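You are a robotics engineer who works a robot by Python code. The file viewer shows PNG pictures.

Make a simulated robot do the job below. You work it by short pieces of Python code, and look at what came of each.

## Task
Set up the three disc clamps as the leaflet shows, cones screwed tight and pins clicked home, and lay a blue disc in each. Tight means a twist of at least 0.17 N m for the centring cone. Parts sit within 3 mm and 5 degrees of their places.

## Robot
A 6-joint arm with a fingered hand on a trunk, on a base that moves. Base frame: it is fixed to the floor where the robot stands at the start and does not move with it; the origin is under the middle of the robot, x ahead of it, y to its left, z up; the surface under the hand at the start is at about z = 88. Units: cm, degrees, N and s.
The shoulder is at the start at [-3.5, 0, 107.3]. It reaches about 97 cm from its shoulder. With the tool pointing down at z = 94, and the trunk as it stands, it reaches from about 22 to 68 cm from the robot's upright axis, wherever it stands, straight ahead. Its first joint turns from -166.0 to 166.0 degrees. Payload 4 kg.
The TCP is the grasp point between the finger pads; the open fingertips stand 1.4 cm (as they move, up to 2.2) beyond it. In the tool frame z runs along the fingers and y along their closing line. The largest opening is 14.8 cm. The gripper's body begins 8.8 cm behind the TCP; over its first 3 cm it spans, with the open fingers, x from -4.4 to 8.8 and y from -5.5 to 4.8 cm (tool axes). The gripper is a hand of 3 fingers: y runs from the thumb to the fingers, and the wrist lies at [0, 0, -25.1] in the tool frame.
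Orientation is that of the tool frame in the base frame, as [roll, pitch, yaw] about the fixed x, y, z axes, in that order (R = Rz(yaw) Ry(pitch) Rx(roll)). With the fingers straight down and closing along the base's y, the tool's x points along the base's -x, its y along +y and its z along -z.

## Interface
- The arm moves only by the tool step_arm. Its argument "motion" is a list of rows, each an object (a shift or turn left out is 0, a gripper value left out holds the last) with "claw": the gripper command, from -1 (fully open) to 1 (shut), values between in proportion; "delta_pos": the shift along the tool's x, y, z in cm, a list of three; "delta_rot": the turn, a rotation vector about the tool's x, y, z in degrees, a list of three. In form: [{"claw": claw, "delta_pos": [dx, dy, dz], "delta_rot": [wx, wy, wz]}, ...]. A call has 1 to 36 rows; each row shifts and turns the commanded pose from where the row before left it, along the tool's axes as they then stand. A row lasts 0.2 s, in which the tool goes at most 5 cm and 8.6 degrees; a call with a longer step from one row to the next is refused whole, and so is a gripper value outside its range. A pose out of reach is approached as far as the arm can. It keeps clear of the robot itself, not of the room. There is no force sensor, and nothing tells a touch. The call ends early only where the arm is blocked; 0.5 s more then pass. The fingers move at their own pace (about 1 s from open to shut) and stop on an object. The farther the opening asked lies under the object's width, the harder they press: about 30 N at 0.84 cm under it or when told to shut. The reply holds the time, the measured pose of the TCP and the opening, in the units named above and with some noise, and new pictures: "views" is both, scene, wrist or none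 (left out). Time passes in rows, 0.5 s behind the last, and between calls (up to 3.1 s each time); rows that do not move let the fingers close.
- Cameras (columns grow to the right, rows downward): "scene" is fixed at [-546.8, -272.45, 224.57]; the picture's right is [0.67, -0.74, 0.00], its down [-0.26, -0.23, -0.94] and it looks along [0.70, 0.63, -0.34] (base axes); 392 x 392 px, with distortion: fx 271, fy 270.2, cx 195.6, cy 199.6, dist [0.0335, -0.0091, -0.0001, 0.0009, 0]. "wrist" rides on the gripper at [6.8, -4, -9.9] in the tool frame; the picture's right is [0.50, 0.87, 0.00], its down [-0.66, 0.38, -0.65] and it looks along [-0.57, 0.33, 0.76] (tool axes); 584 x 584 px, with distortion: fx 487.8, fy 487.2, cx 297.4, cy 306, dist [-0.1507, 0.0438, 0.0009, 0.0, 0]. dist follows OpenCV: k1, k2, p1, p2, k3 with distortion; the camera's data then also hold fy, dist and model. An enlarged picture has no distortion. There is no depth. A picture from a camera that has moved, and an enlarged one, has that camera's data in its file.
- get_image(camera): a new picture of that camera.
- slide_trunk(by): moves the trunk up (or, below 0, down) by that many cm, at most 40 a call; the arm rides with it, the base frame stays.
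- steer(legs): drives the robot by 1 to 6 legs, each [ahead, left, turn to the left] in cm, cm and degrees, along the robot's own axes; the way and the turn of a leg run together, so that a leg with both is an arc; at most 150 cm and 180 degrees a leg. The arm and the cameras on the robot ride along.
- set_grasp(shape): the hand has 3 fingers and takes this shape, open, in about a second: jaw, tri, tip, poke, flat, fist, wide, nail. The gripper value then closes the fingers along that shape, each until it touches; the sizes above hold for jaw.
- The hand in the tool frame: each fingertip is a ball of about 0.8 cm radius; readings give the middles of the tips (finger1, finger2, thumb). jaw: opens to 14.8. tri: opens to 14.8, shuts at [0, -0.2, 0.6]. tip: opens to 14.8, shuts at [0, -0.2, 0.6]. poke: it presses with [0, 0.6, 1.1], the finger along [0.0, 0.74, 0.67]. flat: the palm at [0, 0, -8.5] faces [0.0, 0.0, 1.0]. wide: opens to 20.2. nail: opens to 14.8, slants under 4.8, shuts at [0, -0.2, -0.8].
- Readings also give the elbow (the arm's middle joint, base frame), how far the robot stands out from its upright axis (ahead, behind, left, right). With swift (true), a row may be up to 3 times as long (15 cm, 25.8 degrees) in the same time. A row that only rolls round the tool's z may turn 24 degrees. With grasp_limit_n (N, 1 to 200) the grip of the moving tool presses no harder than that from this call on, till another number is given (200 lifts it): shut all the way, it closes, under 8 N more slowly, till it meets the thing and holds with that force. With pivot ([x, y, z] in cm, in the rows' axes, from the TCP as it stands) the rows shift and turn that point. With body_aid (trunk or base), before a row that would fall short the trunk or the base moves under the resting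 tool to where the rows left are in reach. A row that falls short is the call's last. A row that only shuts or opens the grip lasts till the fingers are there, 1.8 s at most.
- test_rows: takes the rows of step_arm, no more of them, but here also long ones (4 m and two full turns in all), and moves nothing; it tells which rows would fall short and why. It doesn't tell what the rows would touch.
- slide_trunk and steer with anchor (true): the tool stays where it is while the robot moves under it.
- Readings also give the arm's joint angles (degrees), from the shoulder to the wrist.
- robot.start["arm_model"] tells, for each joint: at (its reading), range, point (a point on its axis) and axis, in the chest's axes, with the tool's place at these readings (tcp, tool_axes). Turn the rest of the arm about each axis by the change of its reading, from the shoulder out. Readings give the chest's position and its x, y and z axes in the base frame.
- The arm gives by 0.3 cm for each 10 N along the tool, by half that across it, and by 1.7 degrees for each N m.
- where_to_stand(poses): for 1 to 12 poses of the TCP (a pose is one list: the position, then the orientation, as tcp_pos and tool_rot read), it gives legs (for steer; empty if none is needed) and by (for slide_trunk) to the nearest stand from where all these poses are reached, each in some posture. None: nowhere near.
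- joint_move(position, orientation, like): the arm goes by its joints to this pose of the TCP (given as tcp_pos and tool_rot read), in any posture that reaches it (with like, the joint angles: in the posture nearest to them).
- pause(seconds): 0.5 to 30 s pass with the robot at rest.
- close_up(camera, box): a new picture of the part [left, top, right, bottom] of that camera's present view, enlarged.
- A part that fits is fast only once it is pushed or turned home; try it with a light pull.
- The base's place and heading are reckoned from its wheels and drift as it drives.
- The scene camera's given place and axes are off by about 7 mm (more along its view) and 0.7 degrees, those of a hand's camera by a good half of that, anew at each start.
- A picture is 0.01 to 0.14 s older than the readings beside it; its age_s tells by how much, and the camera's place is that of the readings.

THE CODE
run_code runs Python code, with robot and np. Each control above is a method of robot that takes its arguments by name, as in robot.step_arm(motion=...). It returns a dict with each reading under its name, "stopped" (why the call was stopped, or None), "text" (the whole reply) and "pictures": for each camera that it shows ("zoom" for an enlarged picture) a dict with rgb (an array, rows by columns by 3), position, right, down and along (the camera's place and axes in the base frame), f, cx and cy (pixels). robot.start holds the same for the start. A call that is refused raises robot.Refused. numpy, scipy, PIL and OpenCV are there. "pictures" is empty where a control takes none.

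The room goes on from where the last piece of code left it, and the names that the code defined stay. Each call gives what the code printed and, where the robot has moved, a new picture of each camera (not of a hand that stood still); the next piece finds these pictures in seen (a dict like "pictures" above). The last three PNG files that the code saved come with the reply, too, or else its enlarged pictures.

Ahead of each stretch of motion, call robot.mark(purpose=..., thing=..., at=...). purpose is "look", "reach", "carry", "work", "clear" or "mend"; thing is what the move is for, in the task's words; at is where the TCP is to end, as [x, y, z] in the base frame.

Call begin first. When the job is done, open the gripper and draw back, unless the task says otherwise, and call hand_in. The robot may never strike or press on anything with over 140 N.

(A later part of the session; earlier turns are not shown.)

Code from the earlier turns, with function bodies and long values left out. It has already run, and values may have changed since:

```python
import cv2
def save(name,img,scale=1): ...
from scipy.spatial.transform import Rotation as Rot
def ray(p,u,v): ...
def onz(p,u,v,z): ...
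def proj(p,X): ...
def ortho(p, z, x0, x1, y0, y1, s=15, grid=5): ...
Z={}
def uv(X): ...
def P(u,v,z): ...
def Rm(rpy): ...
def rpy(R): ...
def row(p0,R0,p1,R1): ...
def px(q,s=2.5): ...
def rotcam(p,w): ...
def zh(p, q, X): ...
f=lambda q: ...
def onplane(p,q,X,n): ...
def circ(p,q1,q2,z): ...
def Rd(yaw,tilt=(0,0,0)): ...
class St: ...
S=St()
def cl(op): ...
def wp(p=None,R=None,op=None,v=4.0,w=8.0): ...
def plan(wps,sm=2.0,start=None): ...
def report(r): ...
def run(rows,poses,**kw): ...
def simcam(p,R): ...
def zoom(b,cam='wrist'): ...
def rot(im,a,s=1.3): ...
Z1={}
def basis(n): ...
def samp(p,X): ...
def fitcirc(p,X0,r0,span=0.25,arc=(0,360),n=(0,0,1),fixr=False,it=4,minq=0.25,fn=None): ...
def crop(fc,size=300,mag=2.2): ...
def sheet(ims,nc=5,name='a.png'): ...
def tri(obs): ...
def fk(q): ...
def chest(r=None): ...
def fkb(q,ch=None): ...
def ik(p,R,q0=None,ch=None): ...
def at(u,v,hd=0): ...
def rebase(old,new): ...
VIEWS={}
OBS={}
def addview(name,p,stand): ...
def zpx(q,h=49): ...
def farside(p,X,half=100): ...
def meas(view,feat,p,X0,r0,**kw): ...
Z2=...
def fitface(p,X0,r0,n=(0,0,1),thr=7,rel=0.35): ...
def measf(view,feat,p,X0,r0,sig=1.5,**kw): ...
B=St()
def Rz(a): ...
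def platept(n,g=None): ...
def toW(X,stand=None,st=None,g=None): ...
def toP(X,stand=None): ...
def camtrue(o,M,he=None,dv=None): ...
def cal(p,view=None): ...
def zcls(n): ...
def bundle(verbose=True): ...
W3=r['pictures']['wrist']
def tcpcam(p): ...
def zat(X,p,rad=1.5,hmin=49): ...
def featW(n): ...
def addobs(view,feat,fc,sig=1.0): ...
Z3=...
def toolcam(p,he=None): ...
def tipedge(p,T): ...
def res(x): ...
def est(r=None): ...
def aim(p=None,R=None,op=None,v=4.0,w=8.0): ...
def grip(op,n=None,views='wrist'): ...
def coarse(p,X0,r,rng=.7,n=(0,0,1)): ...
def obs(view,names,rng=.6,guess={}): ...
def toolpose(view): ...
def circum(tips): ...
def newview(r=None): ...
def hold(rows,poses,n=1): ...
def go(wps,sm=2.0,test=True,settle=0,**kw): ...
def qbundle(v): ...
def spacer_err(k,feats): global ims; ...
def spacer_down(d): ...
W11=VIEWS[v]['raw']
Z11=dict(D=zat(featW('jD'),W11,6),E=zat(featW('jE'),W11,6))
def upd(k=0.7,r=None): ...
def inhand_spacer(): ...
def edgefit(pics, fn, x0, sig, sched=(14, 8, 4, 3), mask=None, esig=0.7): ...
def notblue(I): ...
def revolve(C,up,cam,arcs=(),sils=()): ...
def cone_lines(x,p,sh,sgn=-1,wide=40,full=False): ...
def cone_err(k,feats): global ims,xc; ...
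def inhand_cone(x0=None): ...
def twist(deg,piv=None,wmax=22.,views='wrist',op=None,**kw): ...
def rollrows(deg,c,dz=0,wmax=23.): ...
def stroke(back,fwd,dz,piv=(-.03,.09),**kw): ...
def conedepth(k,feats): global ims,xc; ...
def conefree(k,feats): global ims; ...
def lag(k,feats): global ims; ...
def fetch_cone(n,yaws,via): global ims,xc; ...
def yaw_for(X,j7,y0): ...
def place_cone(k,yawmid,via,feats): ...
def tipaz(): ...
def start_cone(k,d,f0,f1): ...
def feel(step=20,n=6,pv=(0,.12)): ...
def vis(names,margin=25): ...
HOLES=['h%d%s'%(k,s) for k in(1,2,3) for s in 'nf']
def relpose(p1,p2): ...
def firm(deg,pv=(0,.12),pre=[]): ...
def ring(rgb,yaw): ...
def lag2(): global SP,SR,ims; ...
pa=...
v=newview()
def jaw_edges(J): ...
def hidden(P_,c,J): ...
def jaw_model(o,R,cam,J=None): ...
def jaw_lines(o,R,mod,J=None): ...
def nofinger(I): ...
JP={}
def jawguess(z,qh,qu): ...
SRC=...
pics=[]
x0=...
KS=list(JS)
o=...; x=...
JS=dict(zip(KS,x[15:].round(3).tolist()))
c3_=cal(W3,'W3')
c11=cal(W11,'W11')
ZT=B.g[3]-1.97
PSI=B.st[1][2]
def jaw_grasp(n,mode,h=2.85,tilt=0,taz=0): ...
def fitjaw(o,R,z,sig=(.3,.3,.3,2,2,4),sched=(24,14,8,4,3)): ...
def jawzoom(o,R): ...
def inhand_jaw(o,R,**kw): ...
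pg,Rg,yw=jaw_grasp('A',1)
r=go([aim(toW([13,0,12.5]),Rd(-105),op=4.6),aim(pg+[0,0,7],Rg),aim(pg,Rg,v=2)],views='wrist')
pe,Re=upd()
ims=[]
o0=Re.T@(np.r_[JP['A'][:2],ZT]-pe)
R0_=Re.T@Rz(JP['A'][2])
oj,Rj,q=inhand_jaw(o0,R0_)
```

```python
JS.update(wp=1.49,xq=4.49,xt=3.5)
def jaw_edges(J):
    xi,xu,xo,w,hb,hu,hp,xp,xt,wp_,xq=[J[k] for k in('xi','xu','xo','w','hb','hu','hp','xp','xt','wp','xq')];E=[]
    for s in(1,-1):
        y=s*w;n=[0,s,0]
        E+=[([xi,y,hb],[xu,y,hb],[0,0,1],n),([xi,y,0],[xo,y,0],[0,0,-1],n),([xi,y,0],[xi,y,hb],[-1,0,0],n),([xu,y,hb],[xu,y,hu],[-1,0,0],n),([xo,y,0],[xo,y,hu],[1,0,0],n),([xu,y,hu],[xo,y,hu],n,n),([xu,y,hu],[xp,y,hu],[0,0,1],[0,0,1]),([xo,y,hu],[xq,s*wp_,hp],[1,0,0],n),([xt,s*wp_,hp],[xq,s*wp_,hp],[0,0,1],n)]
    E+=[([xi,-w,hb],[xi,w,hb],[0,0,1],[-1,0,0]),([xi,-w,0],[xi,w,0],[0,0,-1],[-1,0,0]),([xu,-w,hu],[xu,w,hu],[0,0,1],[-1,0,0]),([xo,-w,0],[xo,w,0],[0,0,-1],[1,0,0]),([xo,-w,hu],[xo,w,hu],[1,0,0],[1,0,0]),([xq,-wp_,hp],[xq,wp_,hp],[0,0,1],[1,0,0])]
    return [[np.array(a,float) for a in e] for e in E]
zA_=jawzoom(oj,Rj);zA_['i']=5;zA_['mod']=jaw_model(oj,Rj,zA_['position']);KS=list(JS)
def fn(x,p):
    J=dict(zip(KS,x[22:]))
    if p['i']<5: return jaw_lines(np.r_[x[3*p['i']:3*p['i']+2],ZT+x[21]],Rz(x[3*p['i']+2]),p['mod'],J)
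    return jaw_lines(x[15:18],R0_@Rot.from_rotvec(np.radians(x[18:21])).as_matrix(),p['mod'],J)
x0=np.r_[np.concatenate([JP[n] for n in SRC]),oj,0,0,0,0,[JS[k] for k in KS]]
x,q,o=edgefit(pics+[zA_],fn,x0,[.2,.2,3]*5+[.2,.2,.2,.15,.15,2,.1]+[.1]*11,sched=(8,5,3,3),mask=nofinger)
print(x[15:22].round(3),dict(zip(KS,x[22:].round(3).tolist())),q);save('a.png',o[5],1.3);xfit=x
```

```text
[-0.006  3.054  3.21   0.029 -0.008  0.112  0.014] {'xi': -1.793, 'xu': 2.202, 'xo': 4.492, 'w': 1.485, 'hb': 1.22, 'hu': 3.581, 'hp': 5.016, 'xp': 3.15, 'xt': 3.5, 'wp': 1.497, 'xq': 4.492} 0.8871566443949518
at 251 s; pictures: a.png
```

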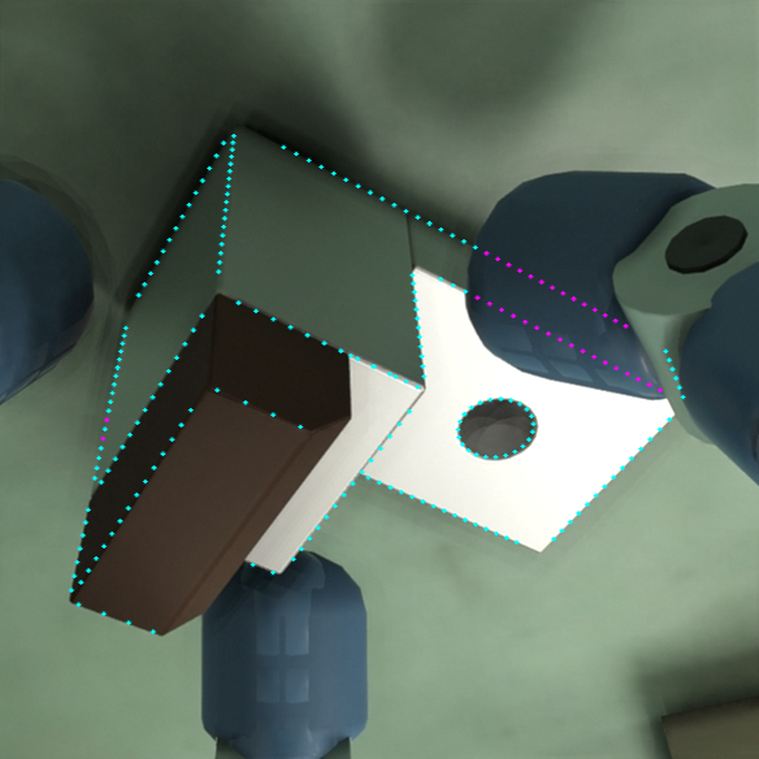

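```python
JS.update(w=1.488,hb=1.21,hu=3.59,hp=5.01,wp=1.495)
r=grip(None);ims=[]
oj,Rj,q=inhand_jaw(oj+[0,-.15,0],Rj);print(oj.round(2),np.degrees(Rot.from_matrix(R0_.T@Rj).as_rotvec()).round(2),q);sheet(ims)
```

```text
t 252.2 tcp [72.37, 3.06, 89.22] [-180.0, 0.0, -68.8] err [ 0.14  0.05 -0.12] [ 0.    0.3  -0.28] open 2.5 j [31.4, 50.7, 0.0, 52.2, 5.5, 68.8, 125.2]  
 tips [[1.86, 1.2, 0.53], [-1.9, 1.14, 0.49], [-0.04, -2.04, 0.57]]
[-0.02  3.07  3.16] [0.09 0.03 0.86] 0.727810650887574
at 252 s; pictures: scene, wrist, a.png
```

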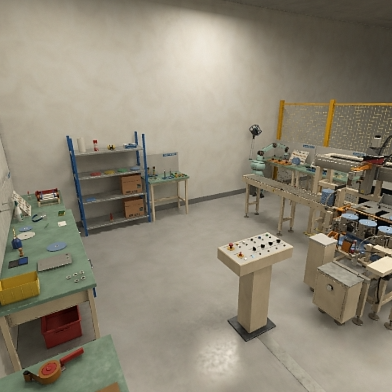

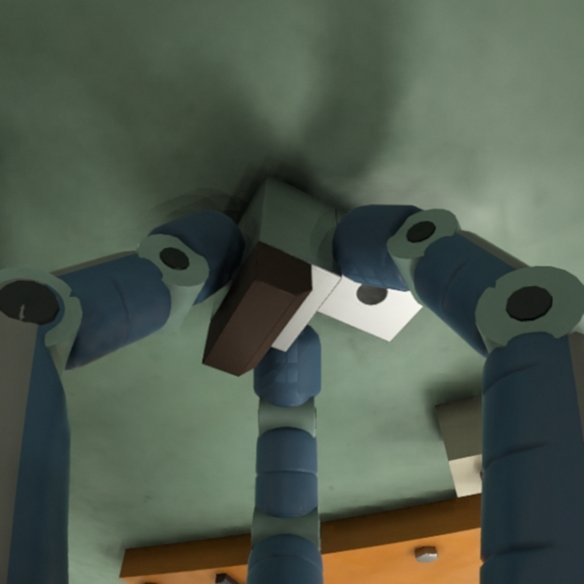

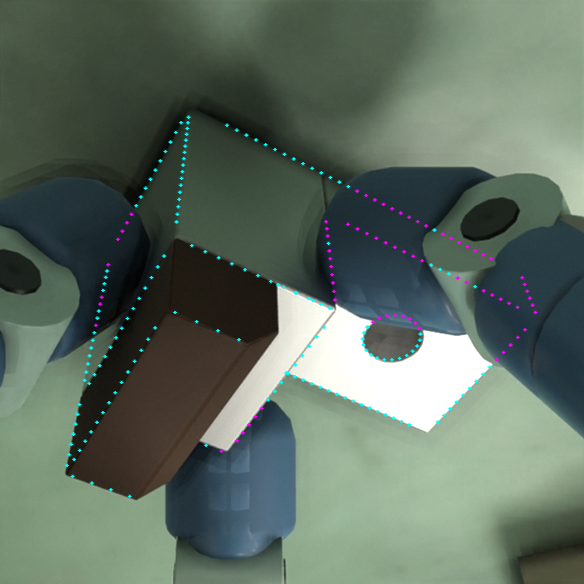

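```python
RS=dict(yi=1.56,h1=.3,yt=1.8,yo=2.25,h2=.55,u0=4.4,u1=10.5)
def rail_edges(k,s,side,Q):
    sec=[(Q['yi'],0),(Q['yi'],Q['h1']),(Q['yt'],Q['h2']),(Q['yo'],Q['h2']),(Q['yo'],0)];c=(2-k)*B.g[0]
    Pt=lambda u,i:np.array([s*u,c+side*sec[i%5][0],sec[i%5][1]]);N=[]
    for i in range(5):
        dy,dz=np.subtract(sec[(i+1)%5],sec[i]);N.append(np.array([0,-dz*side,dy]))
    E=[(Pt(Q['u0'],i),Pt(Q['u1'],i),N[i-1],N[i]) for i in range(5)]
    for u,sg in((Q['u0'],-s),(Q['u1'],s)): E+=[(Pt(u,i),Pt(u,i+1),N[i],np.array([sg,0,0])) for i in(0,2,3,4)]
    return E
def rail_model(p,seats,occl=None):
    c=toP(p['position']);M=[]
    for k,s in seats:
        for side in(1,-1):
            for i,(a,b,n1,n2) in enumerate(rail_edges(k,s,side,RS)):
                if ((c-a)@n1>0)!=((c-a)@n2>0):
                    t=np.linspace(.05,.95,22) if i<5 else np.linspace(.3,.7,3)
                    if occl is not None: t=t[~occl(toW(a+t[:,None]*(b-a)))]
                    if len(t)>=2: M.append((k,s,side,i,t))
    return M
def rail_lines(M,Q=None):
    Q=Q or RS;C={};L=[]
    for k,s,side,i,t in M:
        if (k,s,side) not in C: C[k,s,side]=rail_edges(k,s,side,Q)
        a,b=C[k,s,side][i][:2];L.append(toW(a+t[:,None]*(b-a)))
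    return L
def onorange(I): return nofinger(I)&((I[...,0]>I[...,2]+35)[:,[0,-1]].any(1))
rp=[cal(VIEWS[v]['raw'],v) for v in('W5','W12','W14','W49')]+[cal(Z['e'],'W0'),cal(Z1['st'],'W1')]
for p,k in zip(rp,(2,1,1,3,2,3)): p['M']=rail_model(p,[(k,1),(k,-1)])
RK=list(RS);x,q,o=edgefit(rp,lambda x,p:rail_lines(p['M'],dict(zip(RK,x))),[RS[k] for k in RK],[.1]*7,sched=(6,4,2,2),mask=onorange);RS=dict(zip(RK,x.round(3).tolist()));print(RS,q)
save('b.png',np.hstack([o[1],o[4]]))
def seatpose(k,s): return featW('h%d%s'%(k,'f' if s>0 else 'n')),Rz(PSI+(0 if s>0 else 180))
def toolfor(o,R): Rt=R@Rj.T;return o-Rt@oj,Rt
o,R=seatpose(3,-1);pt,Rt=toolfor(o,R);print(pt,rpy(Rt));pe,Re=est()
robot.mark(purpose='carry',thing='jaw',at=pt.tolist())
r=go([aim(pe+[0,0,7],Rd(-62),v=3),aim(toW([14,2,13.5]),Rd(-10)),aim(pt+[0,0,9],Rd(62)),aim(pt+[0,0,4],Rt,v=3),aim(pt+[0,0,1.3],Rt,v=1.5)],views='wrist',settle=1);upd()
```

```text
{'yi': 1.563, 'h1': 0.355, 'yt': 1.8, 'yo': 2.248, 'h2': 0.541, 'u0': 4.426, 'u1': 10.406} 0.9277899343544858
[ 24.87354683 -14.47502119  91.35222416] [-179.87351561   -0.08941196   70.29837673]
t 257.7 tcp [24.79, -14.42, 92.75] [-179.8, -0.3, 70.2] err [-0.05  0.13  0.04] [ 0.23  0.28 -0.2 ] open 0.03 j [80.1, 32.0, 0.0, 94.4, 12.2, 52.8, -68.1]  
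 est [ 24.86 -14.37  92.74] [-179.87, -0.33, 70.2] resid [-0.01  0.11  0.09] [ 0.23 -0.08 -0.1 ]
at 258 s; pictures: scene, wrist, b.png
```

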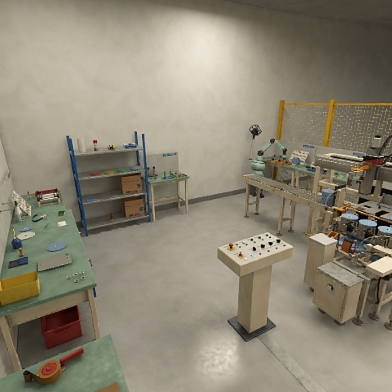

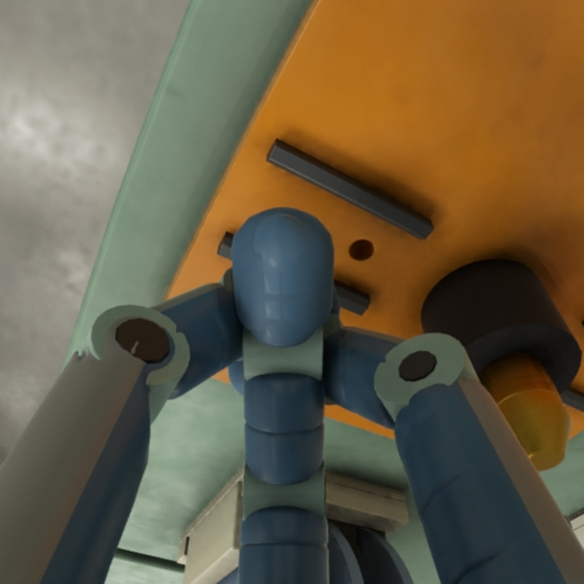

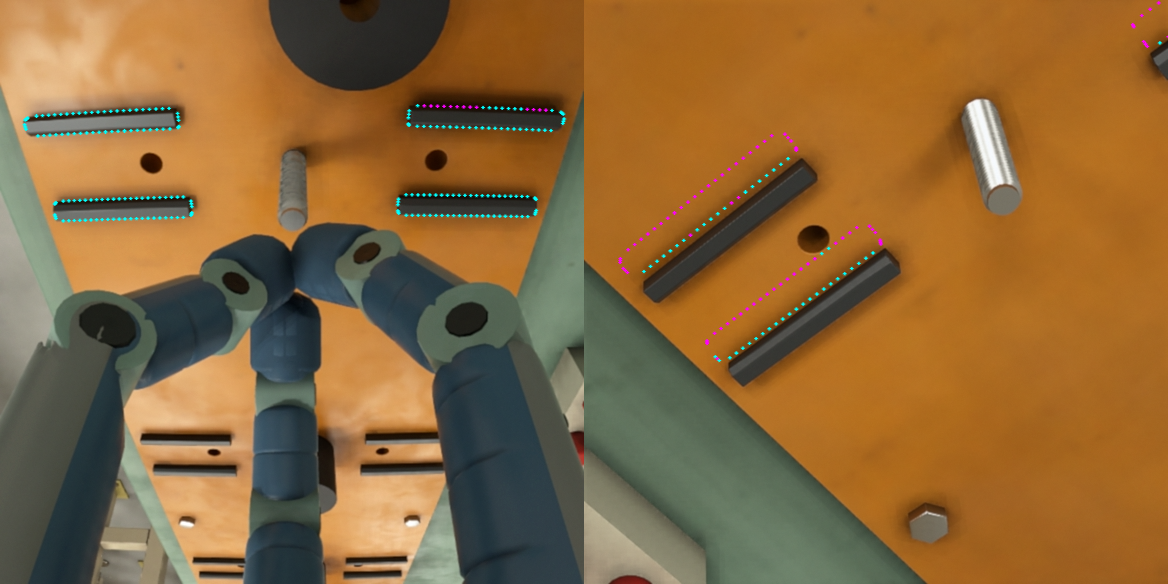

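```python
print(S.last['fingertips'])
a=zoom([258,145,298,180],'scene');b=zoom([235,130,325,230],'scene')
save('a.png',a['rgb'],2.8);save('b.png',b['rgb'],2)
```

```text
[[-1.81, 0.2, -0.86], [2.43, -1.28, -1.73], [-0.03, 0.7, -0.15]]
at 259 s; pictures: a.png, b.png
```

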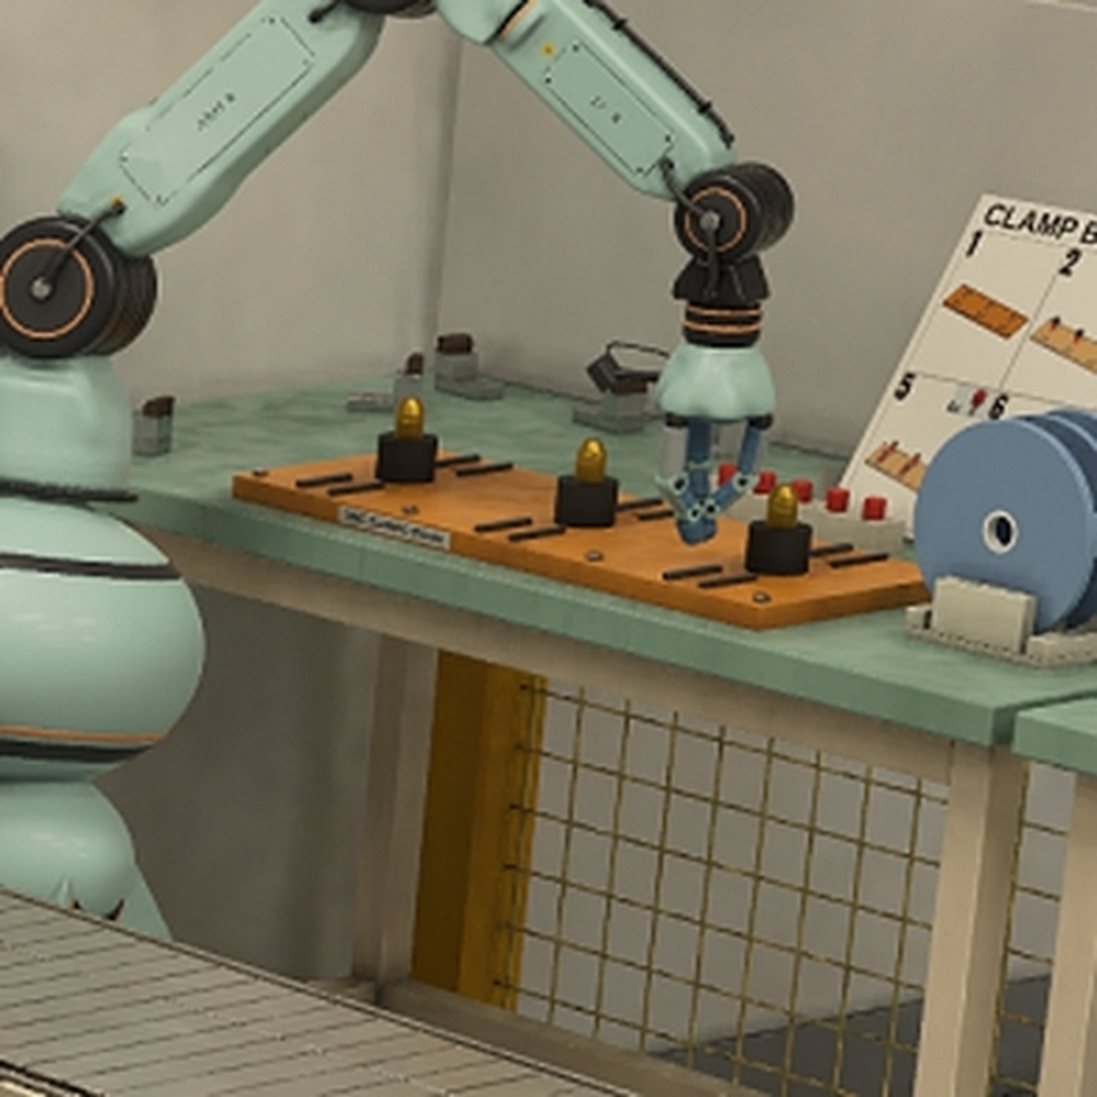

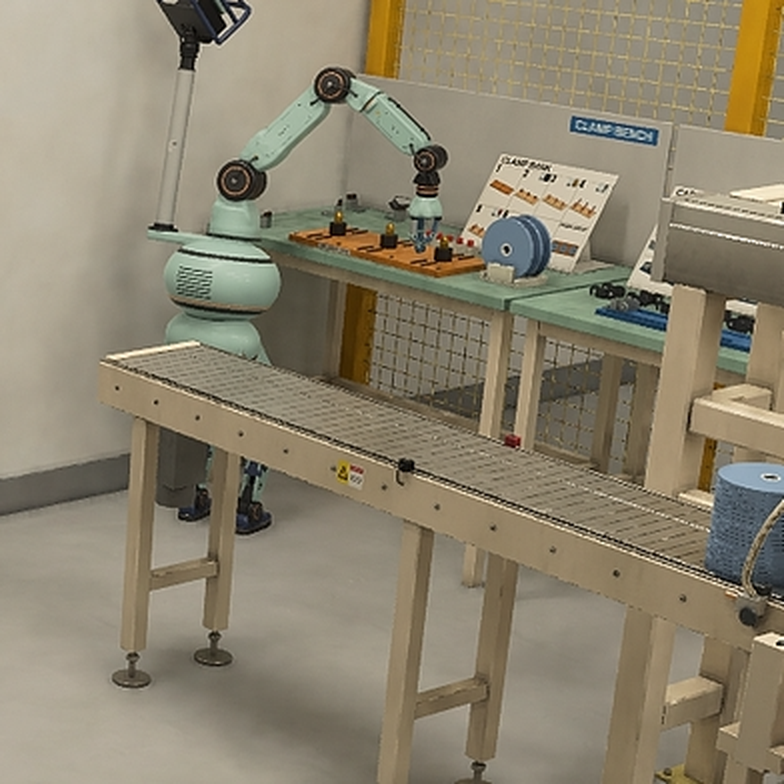

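```python
robot.mark(purpose='mend',thing='jaw',at=[69,4,101])
r=go([wp(S.p+[0,0,7],op=4.6,v=3),aim(toW([12,0,14]),Rd(90)),aim([69,4,101],Rd(108))],views='wrist',settle=1);upd()
print(r['fingertips'])
```

```text
t 262.5 tcp [68.98, 4.03, 100.87] [-179.9, -0.1, 108.0] err [ 0.    0.18 -0.13] [ 0.13  0.38 -0.13] open 4.45 j [33.2, 38.8, 0.0, 55.9, 5.4, 77.3, -52.5]  
 est [ 68.97   4.04 100.87] [-179.89, -0.12, 108.0] resid [-0.03  0.04 -0.13] [ 0.08  0.14 -0.  ]
[[2.69, 1.55, 0.57], [-2.66, 1.61, 0.6], [0.04, -3.17, 0.59]]
at 262 s; pictures: scene, wrist
```

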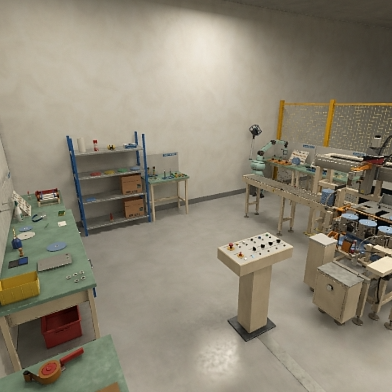

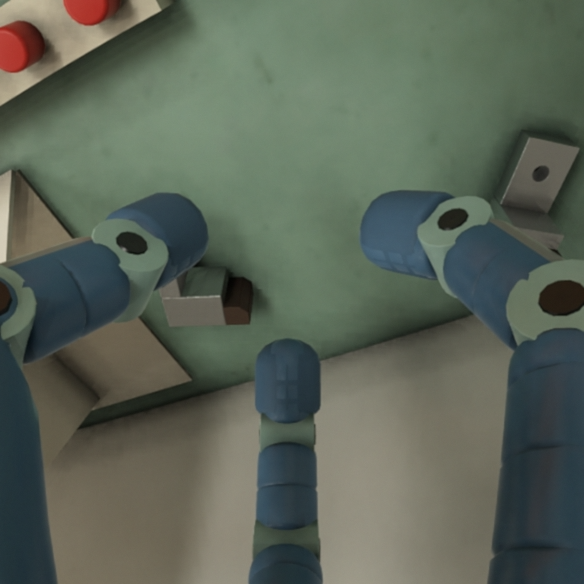

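```python
v=newview();Wx=VIEWS[v]['raw'];Vx=v;zx=cal(zoom([135,225,275,365]));save('a.png',np.hstack([np.clip(zx['rgb']*1.4,0,255),cv2.resize(zoom([270,145,305,180],'scene')['rgb'],(584,584))]))
cx_=cal(Wx)
for q_ in[(191,380),(13,170),(95,408),(172,3),(0,105),(85,426),(470,318)]: print(q_,toP(onz(cx_,*q_,ZT)).round(1))
print(toP(onz(cx_,195,310,ZT+3)))
```

```text
(191, 380) [42.5 -4.6 -2. ]
(13, 170) [23.2 -4.7 -2. ]
(95, 408) [ 42.4 -14.1  -2. ]
(172, 3) [20.  8. -2.]
(0, 105) [20.1 -2.8 -2. ]
(85, 426) [ 44.2 -16.7  -2. ]
(470, 318) [44.6 16.4 -2. ]
[34.42177994  1.30553589  1.03      ]
at 262 s; pictures: a.png
```

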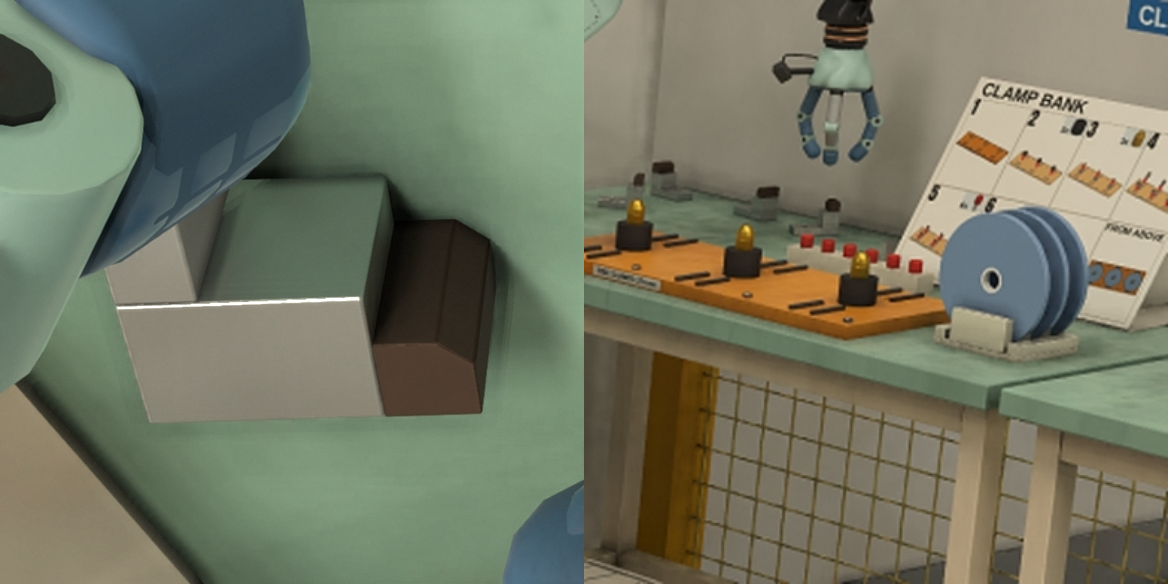

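```python
a=onz(zx,149,421,ZT+3);b=onz(zx,384,415,ZT+3);ez=(b-a)/np.linalg.norm(b-a);c=onz(zx,118,309,ZT+3);ex=np.cross(ez,[0,0,1.]);ex*=np.sign(ex@(a-c));ey=np.cross(ez,ex)
RL=np.c_[ex,ey,ez];oL=a-4.49*ex-[0,0,1.49];print(np.linalg.norm(b-a),np.linalg.norm(a-c),ey)
oL,RL,q,im=fitjaw(oL,RL,zx,sig=(.3,.3,.05,.1,3,.1),sched=(10,6,4,3));print(oL.round(2),RL.round(3),q,toP(oL+RL@[3.35,0,2.5]));save('a.png',im)
def handpts(op,cam=True):
    rho=(op+.55)/2;Pn=[];Rr=[]
    for az in(30,150,-90):
        e=np.array([np.cos(np.radians(az)),np.sin(np.radians(az)),0]);J=[(rho+1.05,.35,1.05),(min(rho+2.0,.8*rho+2.6),-1.45,1.1),(3.9+.62*rho,-4.3,1.25),(3.2,-8.5,1.3)]
        for a,b in zip(J[:-1],J[1:]):
            for s in np.linspace(0,1,4): t=np.array(a)*(1-s)+s*np.array(b);Pn.append(e*t[0]+[0,0,t[1]]);Rr.append(t[2])
    for t in np.radians(np.arange(0,360,20)):
        for r_,z_,k in((3.6,-9.6,1.3),(3.2,-12,1.3),(2.5,-16,1.3),(2.8,-20,1.3)): Pn.append([r_*np.cos(t),r_*np.sin(t),z_]);Rr.append(k)
    Pn.append([0,0,-25.1]);Rr.append(6.)
    if cam: Pn+=[[7.9,-4.4,-11.],[6.5,-3.7,-13.5]];Rr+=[2.2,1.5]
    return np.array(Pn,float),np.array(Rr)
def boxd(X,lo,hi): return np.linalg.norm(np.maximum(np.maximum(np.array(lo)-X,X-np.array(hi)),0),axis=1)
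def cyld(X,c,r,z0,z1): return np.hypot(np.maximum(np.hypot(X[:,0]-c[0],X[:,1]-c[1])-r,0),np.maximum(np.maximum(z0-X[:,2],X[:,2]-z1),0))
def envd(X):
    D=dict(table=np.where(X[:,0]>-15.1,X[:,2]+1.97,np.hypot(-15.1-X[:,0],np.maximum(X[:,2]+1.97,0))),plate=boxd(X,[-11.3,-30.2,-2],[11.3,30.2,0]),back=44.2-X[:,0],wall=62.8-X[:,1],pins=boxd(X,[16.2,-16.5,-2],[20,8.3,2.8]))
    e=np.array([14.5,0,26.2])/29.95;n=np.array([-e[2],0,e[0]]);Y=X-[23.3,0,-2];D['leaflet']=boxd(np.c_[Y@e,Y[:,1],Y@n],[0,-46,-.5],[30.5,-4.6,0])
    D['cones']=np.min([np.minimum(cyld(X,[0,y],2.5,0,3.6),cyld(X,[0,y],1.2,0,7.1)) for y in(-21,0,21)],0)
    for n_,(x,y,ps) in JP.items():
        Y=(toW(X)-[x,y,ZT])@Rz(ps);D['jaw'+n_]=np.minimum(boxd(Y,[-1.8,-1.5,0],[4.5,1.5,1.2]),boxd(Y,[2.2,-1.5,0],[4.5,1.5,5]))
    return D
def clear(p,R,op,skip=()):
    Pn,Rr=handpts(op);X=toP(np.array(p)+Pn@R.T);return {k:round(float((d-Rr).min()),1) for k,d in envd(X).items() if k not in skip and (d-Rr).min()<4}
JPA=JP.pop('A')
def lying_grasp(th,yc):
    # thumb on the upright's inner face, fingers on its back
    zt_=-np.cos(np.radians(th))*np.array([0,0,1.])-np.sin(np.radians(th))*RL[:,2];yt_=RL[:,0];zt_-=yt_*(zt_@yt_);zt_/=np.linalg.norm(zt_);R=np.c_[np.cross(yt_,zt_),yt_,zt_]
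    c=oL+RL@[2.2+1.85,0,2.55];c[2]=ZT+yc;return c-R@[0,0,.35],R
for th in(8,12,16,20):
    p,R=lying_grasp(th,1.25+2.9*np.sin(np.radians(th)));print(th,p.round(2),rpy(R).round(1),clear(p,R,4.6),clear(p-R[:,2]*6,R,4.6),ik(p,R))
```

```text
3.499833545356505 2.1558083950196116 [ 0.  0. -1.]
[69.37 -6.78 87.68] [[ 0.773  0.001  0.634]
 [-0.634  0.001  0.773]
 [-0.    -1.     0.001]] 0.5757575757575758 [34.80995298  1.80600447 -0.50390667]
8 [74.15 -7.33 88.22] [-180.     8.    50.7] {'table': 0.2, 'back': 1.5, 'leaflet': 3.6} {'back': 1.2, 'leaflet': 3.8} (array([34.7, 71.7,  0. , 12.1, -2.5, 85.8,  4.6]), 2.47)
12 [74.17 -7.32 88.41] [-180.    12.    50.7] {'table': 0.2, 'back': 0.9} {'back': 0.4} (array([33.4, 71.6,  0. , 12.1, -6.6, 86.2,  6. ]), 2.59)
16 [74.18 -7.3  88.6 ] [-180.    16.    50.7] {'table': 0.1, 'back': 0.2} {'back': -0.3} (array([ 32. ,  71.7,   0. ,  12.1, -10.8,  86.6,   7.3]), 2.74)
20 [74.2  -7.28 88.79] [-180.    20.    50.7] {'table': 0.1, 'back': -0.3} {'back': -1.1} (array([ 30.7,  71.9,   0. ,  12.1, -14.9,  87.1,   8.6]), 2.91)
at 262 s; pictures: a.png
```

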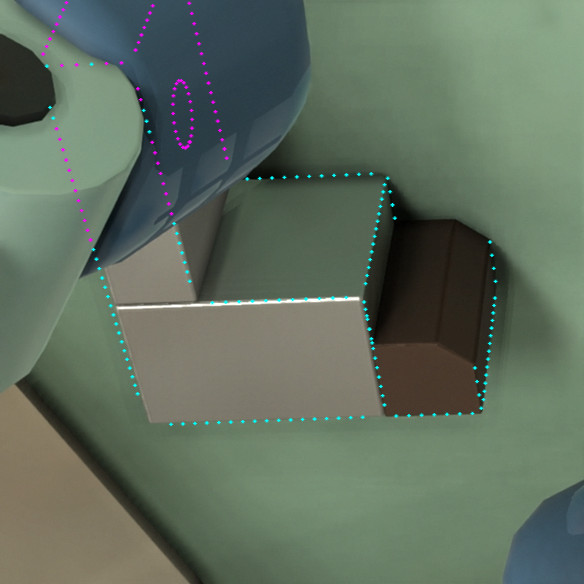

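```python
def lying_grasp(th=12,ta=12,yc=1.85):
    zt_=np.array([0,0,-1.])-np.tan(np.radians(th))*RL[:,2]+np.tan(np.radians(ta))*RL[:,0];zt_/=np.linalg.norm(zt_);xt_=np.cross(RL[:,0],zt_);xt_/=np.linalg.norm(xt_);R=np.c_[xt_,np.cross(zt_,xt_),zt_]
    c=oL+RL@[2.2+1.8,0,2.65];c[2]=ZT+yc;return c-R@[0,0,.35],R
p,R=lying_grasp();print(p.round(2),rpy(R).round(1),clear(p,R,4.6),clear(p+[0,0,4],R,4.6),ik(p,R),ik(p+[0,0,4],R))
r=go([aim(p+[-1,1,7],R,op=4.6),aim(p+[0,0,4],R,v=2)],views='wrist',settle=1);pe,Re=upd()
ims=[];o0=Re.T@(oL-pe);R0_=Re.T@RL;oj,Rj,q=inhand_jaw(o0,R0_);print(o0.round(2),oj.round(2),np.degrees(Rot.from_matrix(R0_.T@Rj).as_rotvec()).round(2),q);sheet(ims)
```

```text
[74.13 -7.16 88.4 ] [168.3  12.   50.7] {'table': 0.1, 'back': 3.8} {'back': 3.8, 'leaflet': 3.9} (array([32.9, 59.3,  0. , 38. , -8.7, 64.3,  8.7]), 0.0) (array([33.2, 57.6,  0. , 35. , -8.3, 69. ,  7.6]), 0.0)
t 265.1 tcp [74.04, -7.31, 92.35] [168.4, 12.1, 50.8] err [-0.09  0.02 -0.14] [ 0.09  0.46 -0.03] open 4.45 j [33.3, 57.3, 0.0, 35.8, -8.2, 68.5, 7.4]  
 est [74.03 -7.23 92.32] [168.37, 11.98, 50.81] resid [-0.11 -0.06 -0.08] [0.08 0.07 0.12]
[-1.57 -4.84  4.19] [-1.68 -4.81  4.28] [0.21 0.26 0.23] 0.7990654205607477
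at 265 s; pictures: scene, wrist, a.png
```

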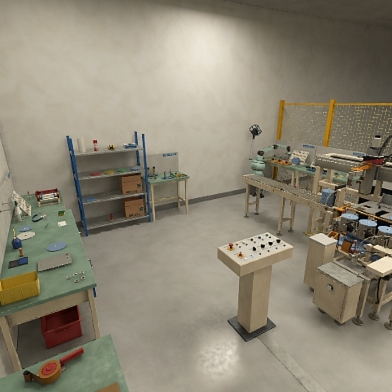

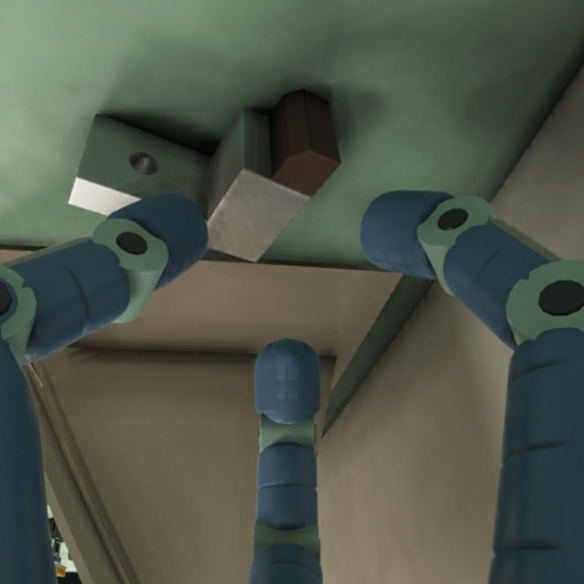

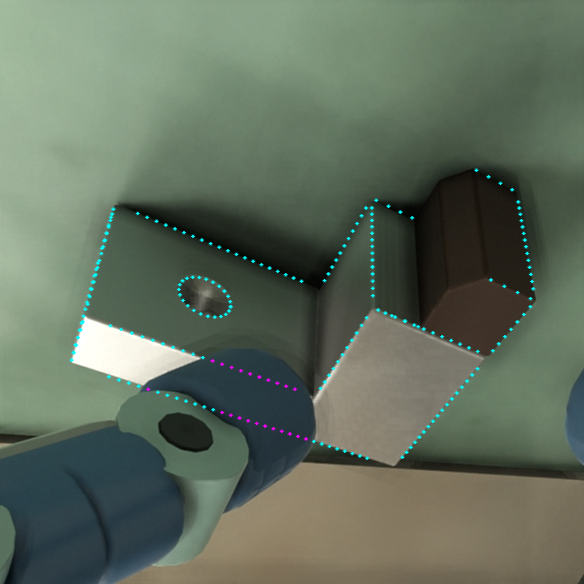

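```python
oL=pe+Re@oj;print(oL,ZT+1.49);zfix=oL[2]-(ZT+1.49)
p,R=lying_grasp();p[2]+=zfix
r=go([wp(S.p+(p-pe),v=1.5)],sm=1.5,views='none');upd()
r=grip(2.55,15);pe,Re=est()
ims=[];o0=Re.T@(oL-pe);R0_=Re.T@RL;oj,Rj,q=inhand_jaw(o0,R0_);print(o0.round(2),oj.round(2),np.degrees(Rot.from_matrix(R0_.T@Rj).as_rotvec()).round(2),q);sheet(ims)
```

```text
[69.33244164 -6.89574901 87.62302144] 87.70701270922387
t 266.3 tcp [74.21, -7.29, 88.28] [168.4, 12.1, 50.8] err [ 0.01  0.1  -0.21] [ 0.09  0.46 -0.03] open 4.45 j [32.9, 59.6, 0.0, 37.8, -8.6, 64.2, 8.4]  
 est [74.21 -7.24 88.23] [168.35, 12.03, 50.87] resid [ 0.08  0.02 -0.11] [0.01 0.07 0.15]
t 267.8 tcp [74.17, -7.16, 88.32] [168.5, 12.1, 50.8] err [-0.03  0.23 -0.17] [ 0.16  0.54 -0.05] open 3.05 j [32.9, 59.6, 0.0, 37.6, -8.6, 64.6, 8.4]  
 tips [[0.8, 1.0, 0.07], [-0.84, 0.98, 0.15], [0.0, -2.38, 0.47]]
[-2.7  -4.05  0.49] [-2.59 -4.06  0.21] [-4.09 -1.   -5.1 ] 0.7867647058823529
at 268 s; pictures: scene, wrist, a.png
```

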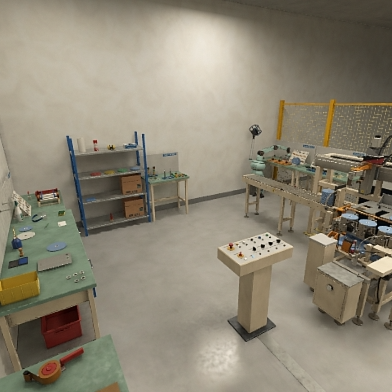

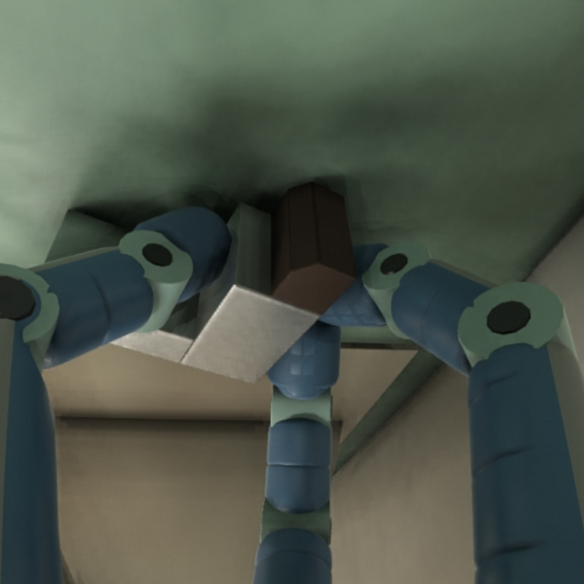

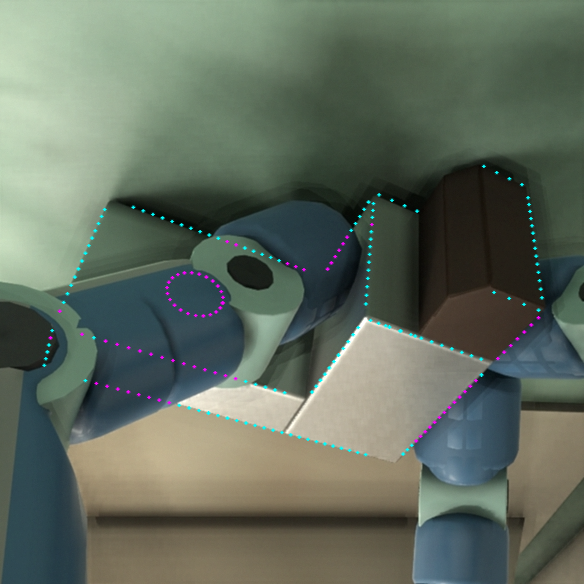

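```python
r=go([wp(S.p+[-.3,.3,1.5],v=1.0)],sm=1.0,views='wrist',settle=2);pe,Re=upd();print(r['fingertips'])
ims=[];o1,R1,q=inhand_jaw(oj,Rj);print(oj.round(2),o1.round(2),np.degrees(Rot.from_matrix(Rj.T@R1).as_rotvec()).round(2),q);sheet(ims);oj,Rj=o1,R1
def tipped(ang,psi,c):
    R=Rz(psi)@Rot.from_euler('x',-(90-ang),degrees=True).as_matrix();o=np.array(c)-R@[2,1.49,0];return o,R
print(tipped(0,-39.4,[0,0,0])[1].round(2))
for ang in(58,63,68):
    o,R=tipped(ang,-39.4,toW([24,24,-1.97+.1]));pt,Rt=toolfor(o,R);print(ang,pt.round(1),rpy(Rt).round(0),clear(pt,Rt,2.5),clear(pt,Rt,4.2),ik(pt,Rt))
```

```text
t 268.8 tcp [73.9, -6.95, 89.86] [168.1, 12.0, 50.9] err [ 0.    0.14 -0.13] [-0.01  0.17  0.14] open 2.96 j [33.0, 57.2, 0.0, 40.0, -8.6, 64.3, 8.3]  
 est [73.88 -6.93 89.87] [168.17, 11.95, 50.89] resid [-0.01  0.01  0.11] [-0.04 -0.13  0.17]
[[0.68, 0.9, 0.09], [-0.71, 0.97, 0.11], [0.0, -2.38, 0.47]]
[-2.59 -4.06  0.21] [-2.59 -4.07  0.7 ] [ 3.36 -1.56 -5.38] 0.8571428571428571
[[ 0.77  0.    0.63]
 [-0.63  0.    0.77]
 [ 0.   -1.    0.  ]]
58 [72.  16.2 89.5] [180. -47.  50.] {'table': 0.4} {'table': -0.2} (array([ 37.6,  42.1,   0. ,  85.2,  63. ,  62.9, -37.3]), 0.0)
63 [71.8 15.9 89.5] [180. -52.  50.] {'table': 0.2} {'table': -0.3} (array([ 39.1,  43.9,   0. ,  85.2,  67.3,  66.4, -41.4]), 0.0)
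68 [71.7 15.7 89.4] [-180.  -57.   50.] {'table': 0.1, 'pins': 3.1} {'table': -0.5, 'pins': 3.1} (array([ 40.5,  46. ,   0. ,  84.9,  71.1,  70.2, -45. ]), 0.0)
at 269 s; pictures: scene, wrist, a.png
```

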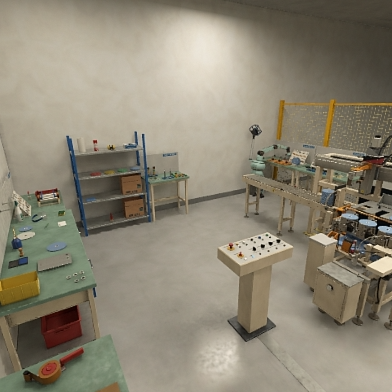

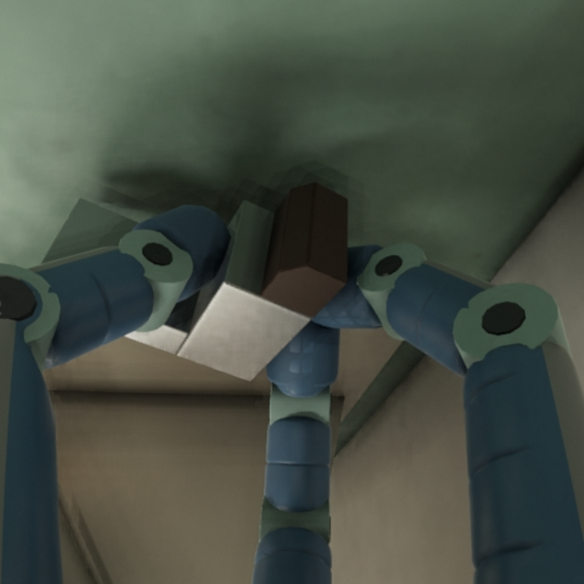

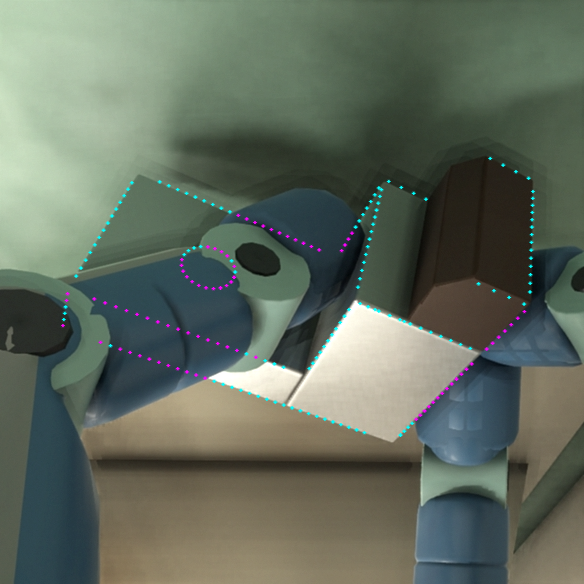

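```python
def pathclear(wps,sm=2.0,op=None,skip=()):
    rows,poses=plan(wps,sm);out={}
    for p,R,c in poses:
        for k,v in clear(p+S.Ep,R,(1-c)*7.4 if op is None else op,skip).items(): out[k]=min(v,out.get(k,9))
    return out
Cj=toW([24,24,-1.97]);o,R=tipped(61,-39.4,Cj+[0,0,1.2]);pt,Rt=toolfor(o,R)
W_=[aim(pe+[-1.5,3,2],v=2.5),aim(pt+[0,0,1],Rt,v=2.5,w=6),aim(pt,Rt,v=1)];print(pathclear(W_,op=2.8))
robot.mark(purpose='mend',thing='jaw',at=pt.tolist())
r=go(W_,views='wrist',settle=1);pe,Re=upd();print(r['fingertips'])
ims=[];o1,R1,q=inhand_jaw(oj,Rj);print(oj.round(2),o1.round(2),np.degrees(Rot.from_matrix(Rj.T@R1).as_rotvec()).round(2),q);sheet(ims);oj,Rj=o1,R1
print('edge',[(pe+Re@(oj+Rj@[x,1.49,0]))[2]-ZT for x in(-1.8,4.5)],'z axis',Re@Rj[:,2])
```

```text
{'table': 1.3}
t 272.2 tcp [71.83, 16.04, 90.59] [-180.0, -49.7, 49.7] err [-0.09  0.16 -0.13] [0.19 0.32 0.08] open 2.96 j [38.7, 42.2, 0.0, 85.1, 65.1, 65.6, -38.8]  
 est [71.84 16.05 90.58] [-179.97, -49.69, 49.68] resid [-0.06  0.02  0.01] [0.09 0.05 0.1 ]
[[0.61, 0.87, 0.11], [-0.67, 0.93, 0.17], [0.0, -2.38, 0.47]]
[-2.59 -4.07  0.7 ] [-2.6  -4.07  0.79] [-0.11 -0.09 -1.22] 0.8823529411764706
edge [np.float64(1.1285455586136237), np.float64(1.1912317991830008)] z axis [0.30771811 0.37595258 0.87405333]
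at 272 s; pictures: scene, wrist, a.png
```

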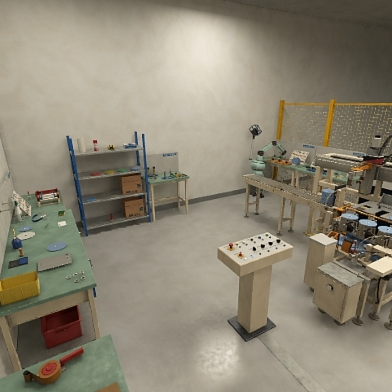

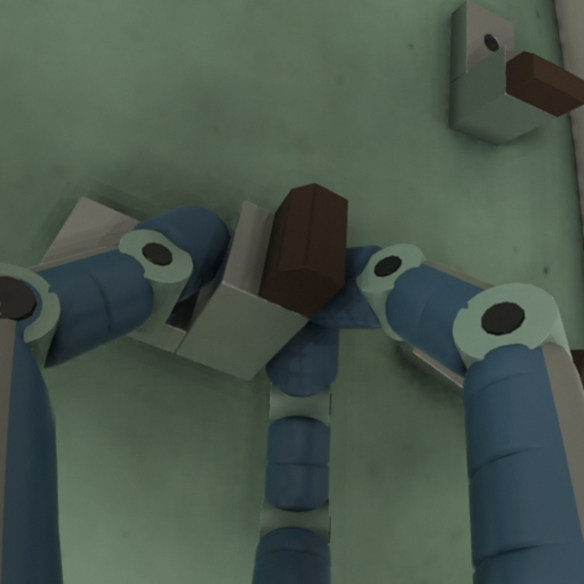

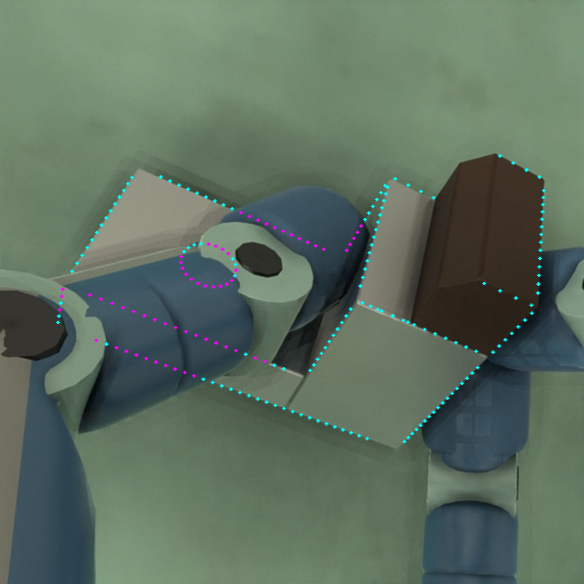

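```python
r=go([wp(S.p+[0,0,-1.05],v=.8)],sm=1.0,views='none');upd()
r=grip(4.0);pe,Re=est()
o=pe+Re@oj;R=Re@Rj;ps=np.degrees(np.arctan2(R[1,0],R[0,0]));e_=o+R@[0,1.49,0];og=e_-Rz(ps)@[0,1.49,0];og[2]=ZT
ims=[];o1,R1,q=inhand_jaw(Re.T@(og-pe),Re.T@Rz(ps),sched=(40,24,12,6,4,3));print(og,pe+Re@o1,rpy(Re@R1),q);sheet(ims)
```

```text
t 273.2 tcp [72.0, 16.16, 89.55] [-180.0, -49.7, 49.7] err [ 0.08  0.28 -0.12] [0.19 0.32 0.08] open 2.96 j [38.6, 43.2, 0.0, 85.0, 65.5, 65.2, -39.8]  
 est [71.96 16.08 89.56] [179.92, -49.69, 49.8] resid [0.1  0.04 0.03] [ 0.03 -0.02  0.11]
t 274.5 tcp [71.98, 16.13, 89.58] [179.9, -49.5, 49.8] err [ 0.06  0.25 -0.09] [-0.   0.4  0.1] open 4.0 j [38.6, 43.2, 0.0, 85.0, 65.4, 65.2, -39.7]  
 tips [[2.18, 1.35, 0.53], [-2.21, 1.35, 0.55], [0.02, -2.84, 0.56]]
[67.99793076 17.68834231 86.21701271] [68.13896517 17.87810032 86.2890394 ] [  1.39788014  -1.67041606 -40.59291745] 0.6555555555555556
at 275 s; pictures: scene, wrist, a.png
```

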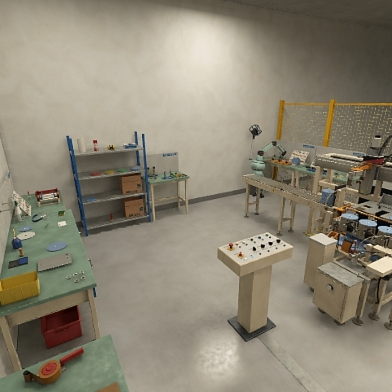

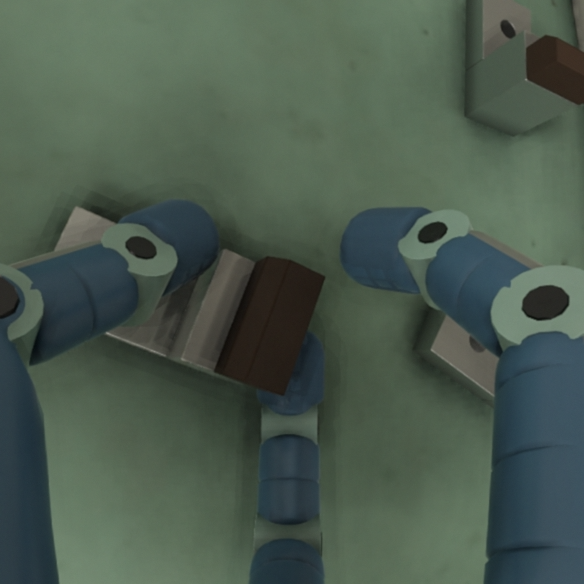

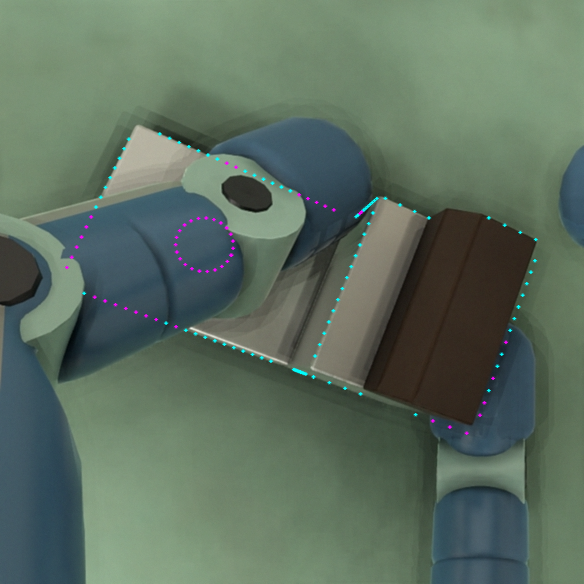

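```python
ims=[];o1,R1,q=inhand_jaw(Re.T@(og-pe),Re.T@Rz(ps),sig=(.4,.4,.4,.1,.1,4),sched=(20,12,6,4,3));og=pe+Re@o1;JP['A']=np.array([og[0],og[1],rpy(Re@R1)[2]]);print(JP['A'],og[2],q)
def jaw_grasp(n,mode,h=2.75,tilt=0,taz=0):
    x,y,ps=JP[n];gx=2.11 if mode==1 else 4.58;yaw=ps-90 if mode==1 else ps+90
    tv=tilt*np.array([np.sin(np.radians(taz)),-np.cos(np.radians(taz)),0]);R=Rd(yaw,tv)
    c=np.array([x,y,ZT])+Rz(ps)@[gx,0,h];return c-R@[0,0,.35],R,yaw
pg,Rg,yw=jaw_grasp('A',2)
Rmid=Re@Rot.from_rotvec(Rot.from_matrix(Re.T@Rg).as_rotvec()*.4).as_matrix()
W_=[aim(pe*.6+pg*.4+[0,0,1.3],Rmid,op=5.0,v=1.5,w=7),aim(pg+[0,0,1.0],Rg,op=5.4,w=7),aim(pg,Rg,v=1)];print(pathclear(W_))
robot.mark(purpose='mend',thing='jaw',at=pg.tolist())
r=go(W_,sm=1.5,views='wrist',settle=1);pe,Re=upd()
o0=Re.T@(np.r_[JP['A'][:2],ZT]-pe);R0_=Re.T@Rz(JP['A'][2]);oj,Rj,q=inhand_jaw(o0,R0_);print(o0.round(2),oj.round(2),np.degrees(Rot.from_matrix(R0_.T@Rj).as_rotvec()).round(2),q);sheet(ims[-1:])
```

```text
[ 68.10094208  17.93576749 -40.78086879] 86.06035838244118 0.7681159420289855
{'table': -0.0, 'jawA': 0.3, 'jawB': 3.5}
t 276.9 tcp [71.59, 14.89, 89.44] [179.7, -0.2, 49.2] err [0.03 0.14 0.  ] [ 0.08 -0.06  0.02] open 5.39 j [22.1, 39.1, 0.0, 73.7, 4.4, 58.1, 16.1]  
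 est [71.6  14.93 89.41] [179.84, -0.19, 49.28] resid [ 0.03 -0.01  0.09] [ 0.04 -0.25  0.06]
[-0.02 -4.62  3.18] [ 0.05 -4.63  3.3 ] [ 0.29  0.2  -0.  ] 0.8291457286432161
at 277 s; pictures: scene, wrist, a.png
```

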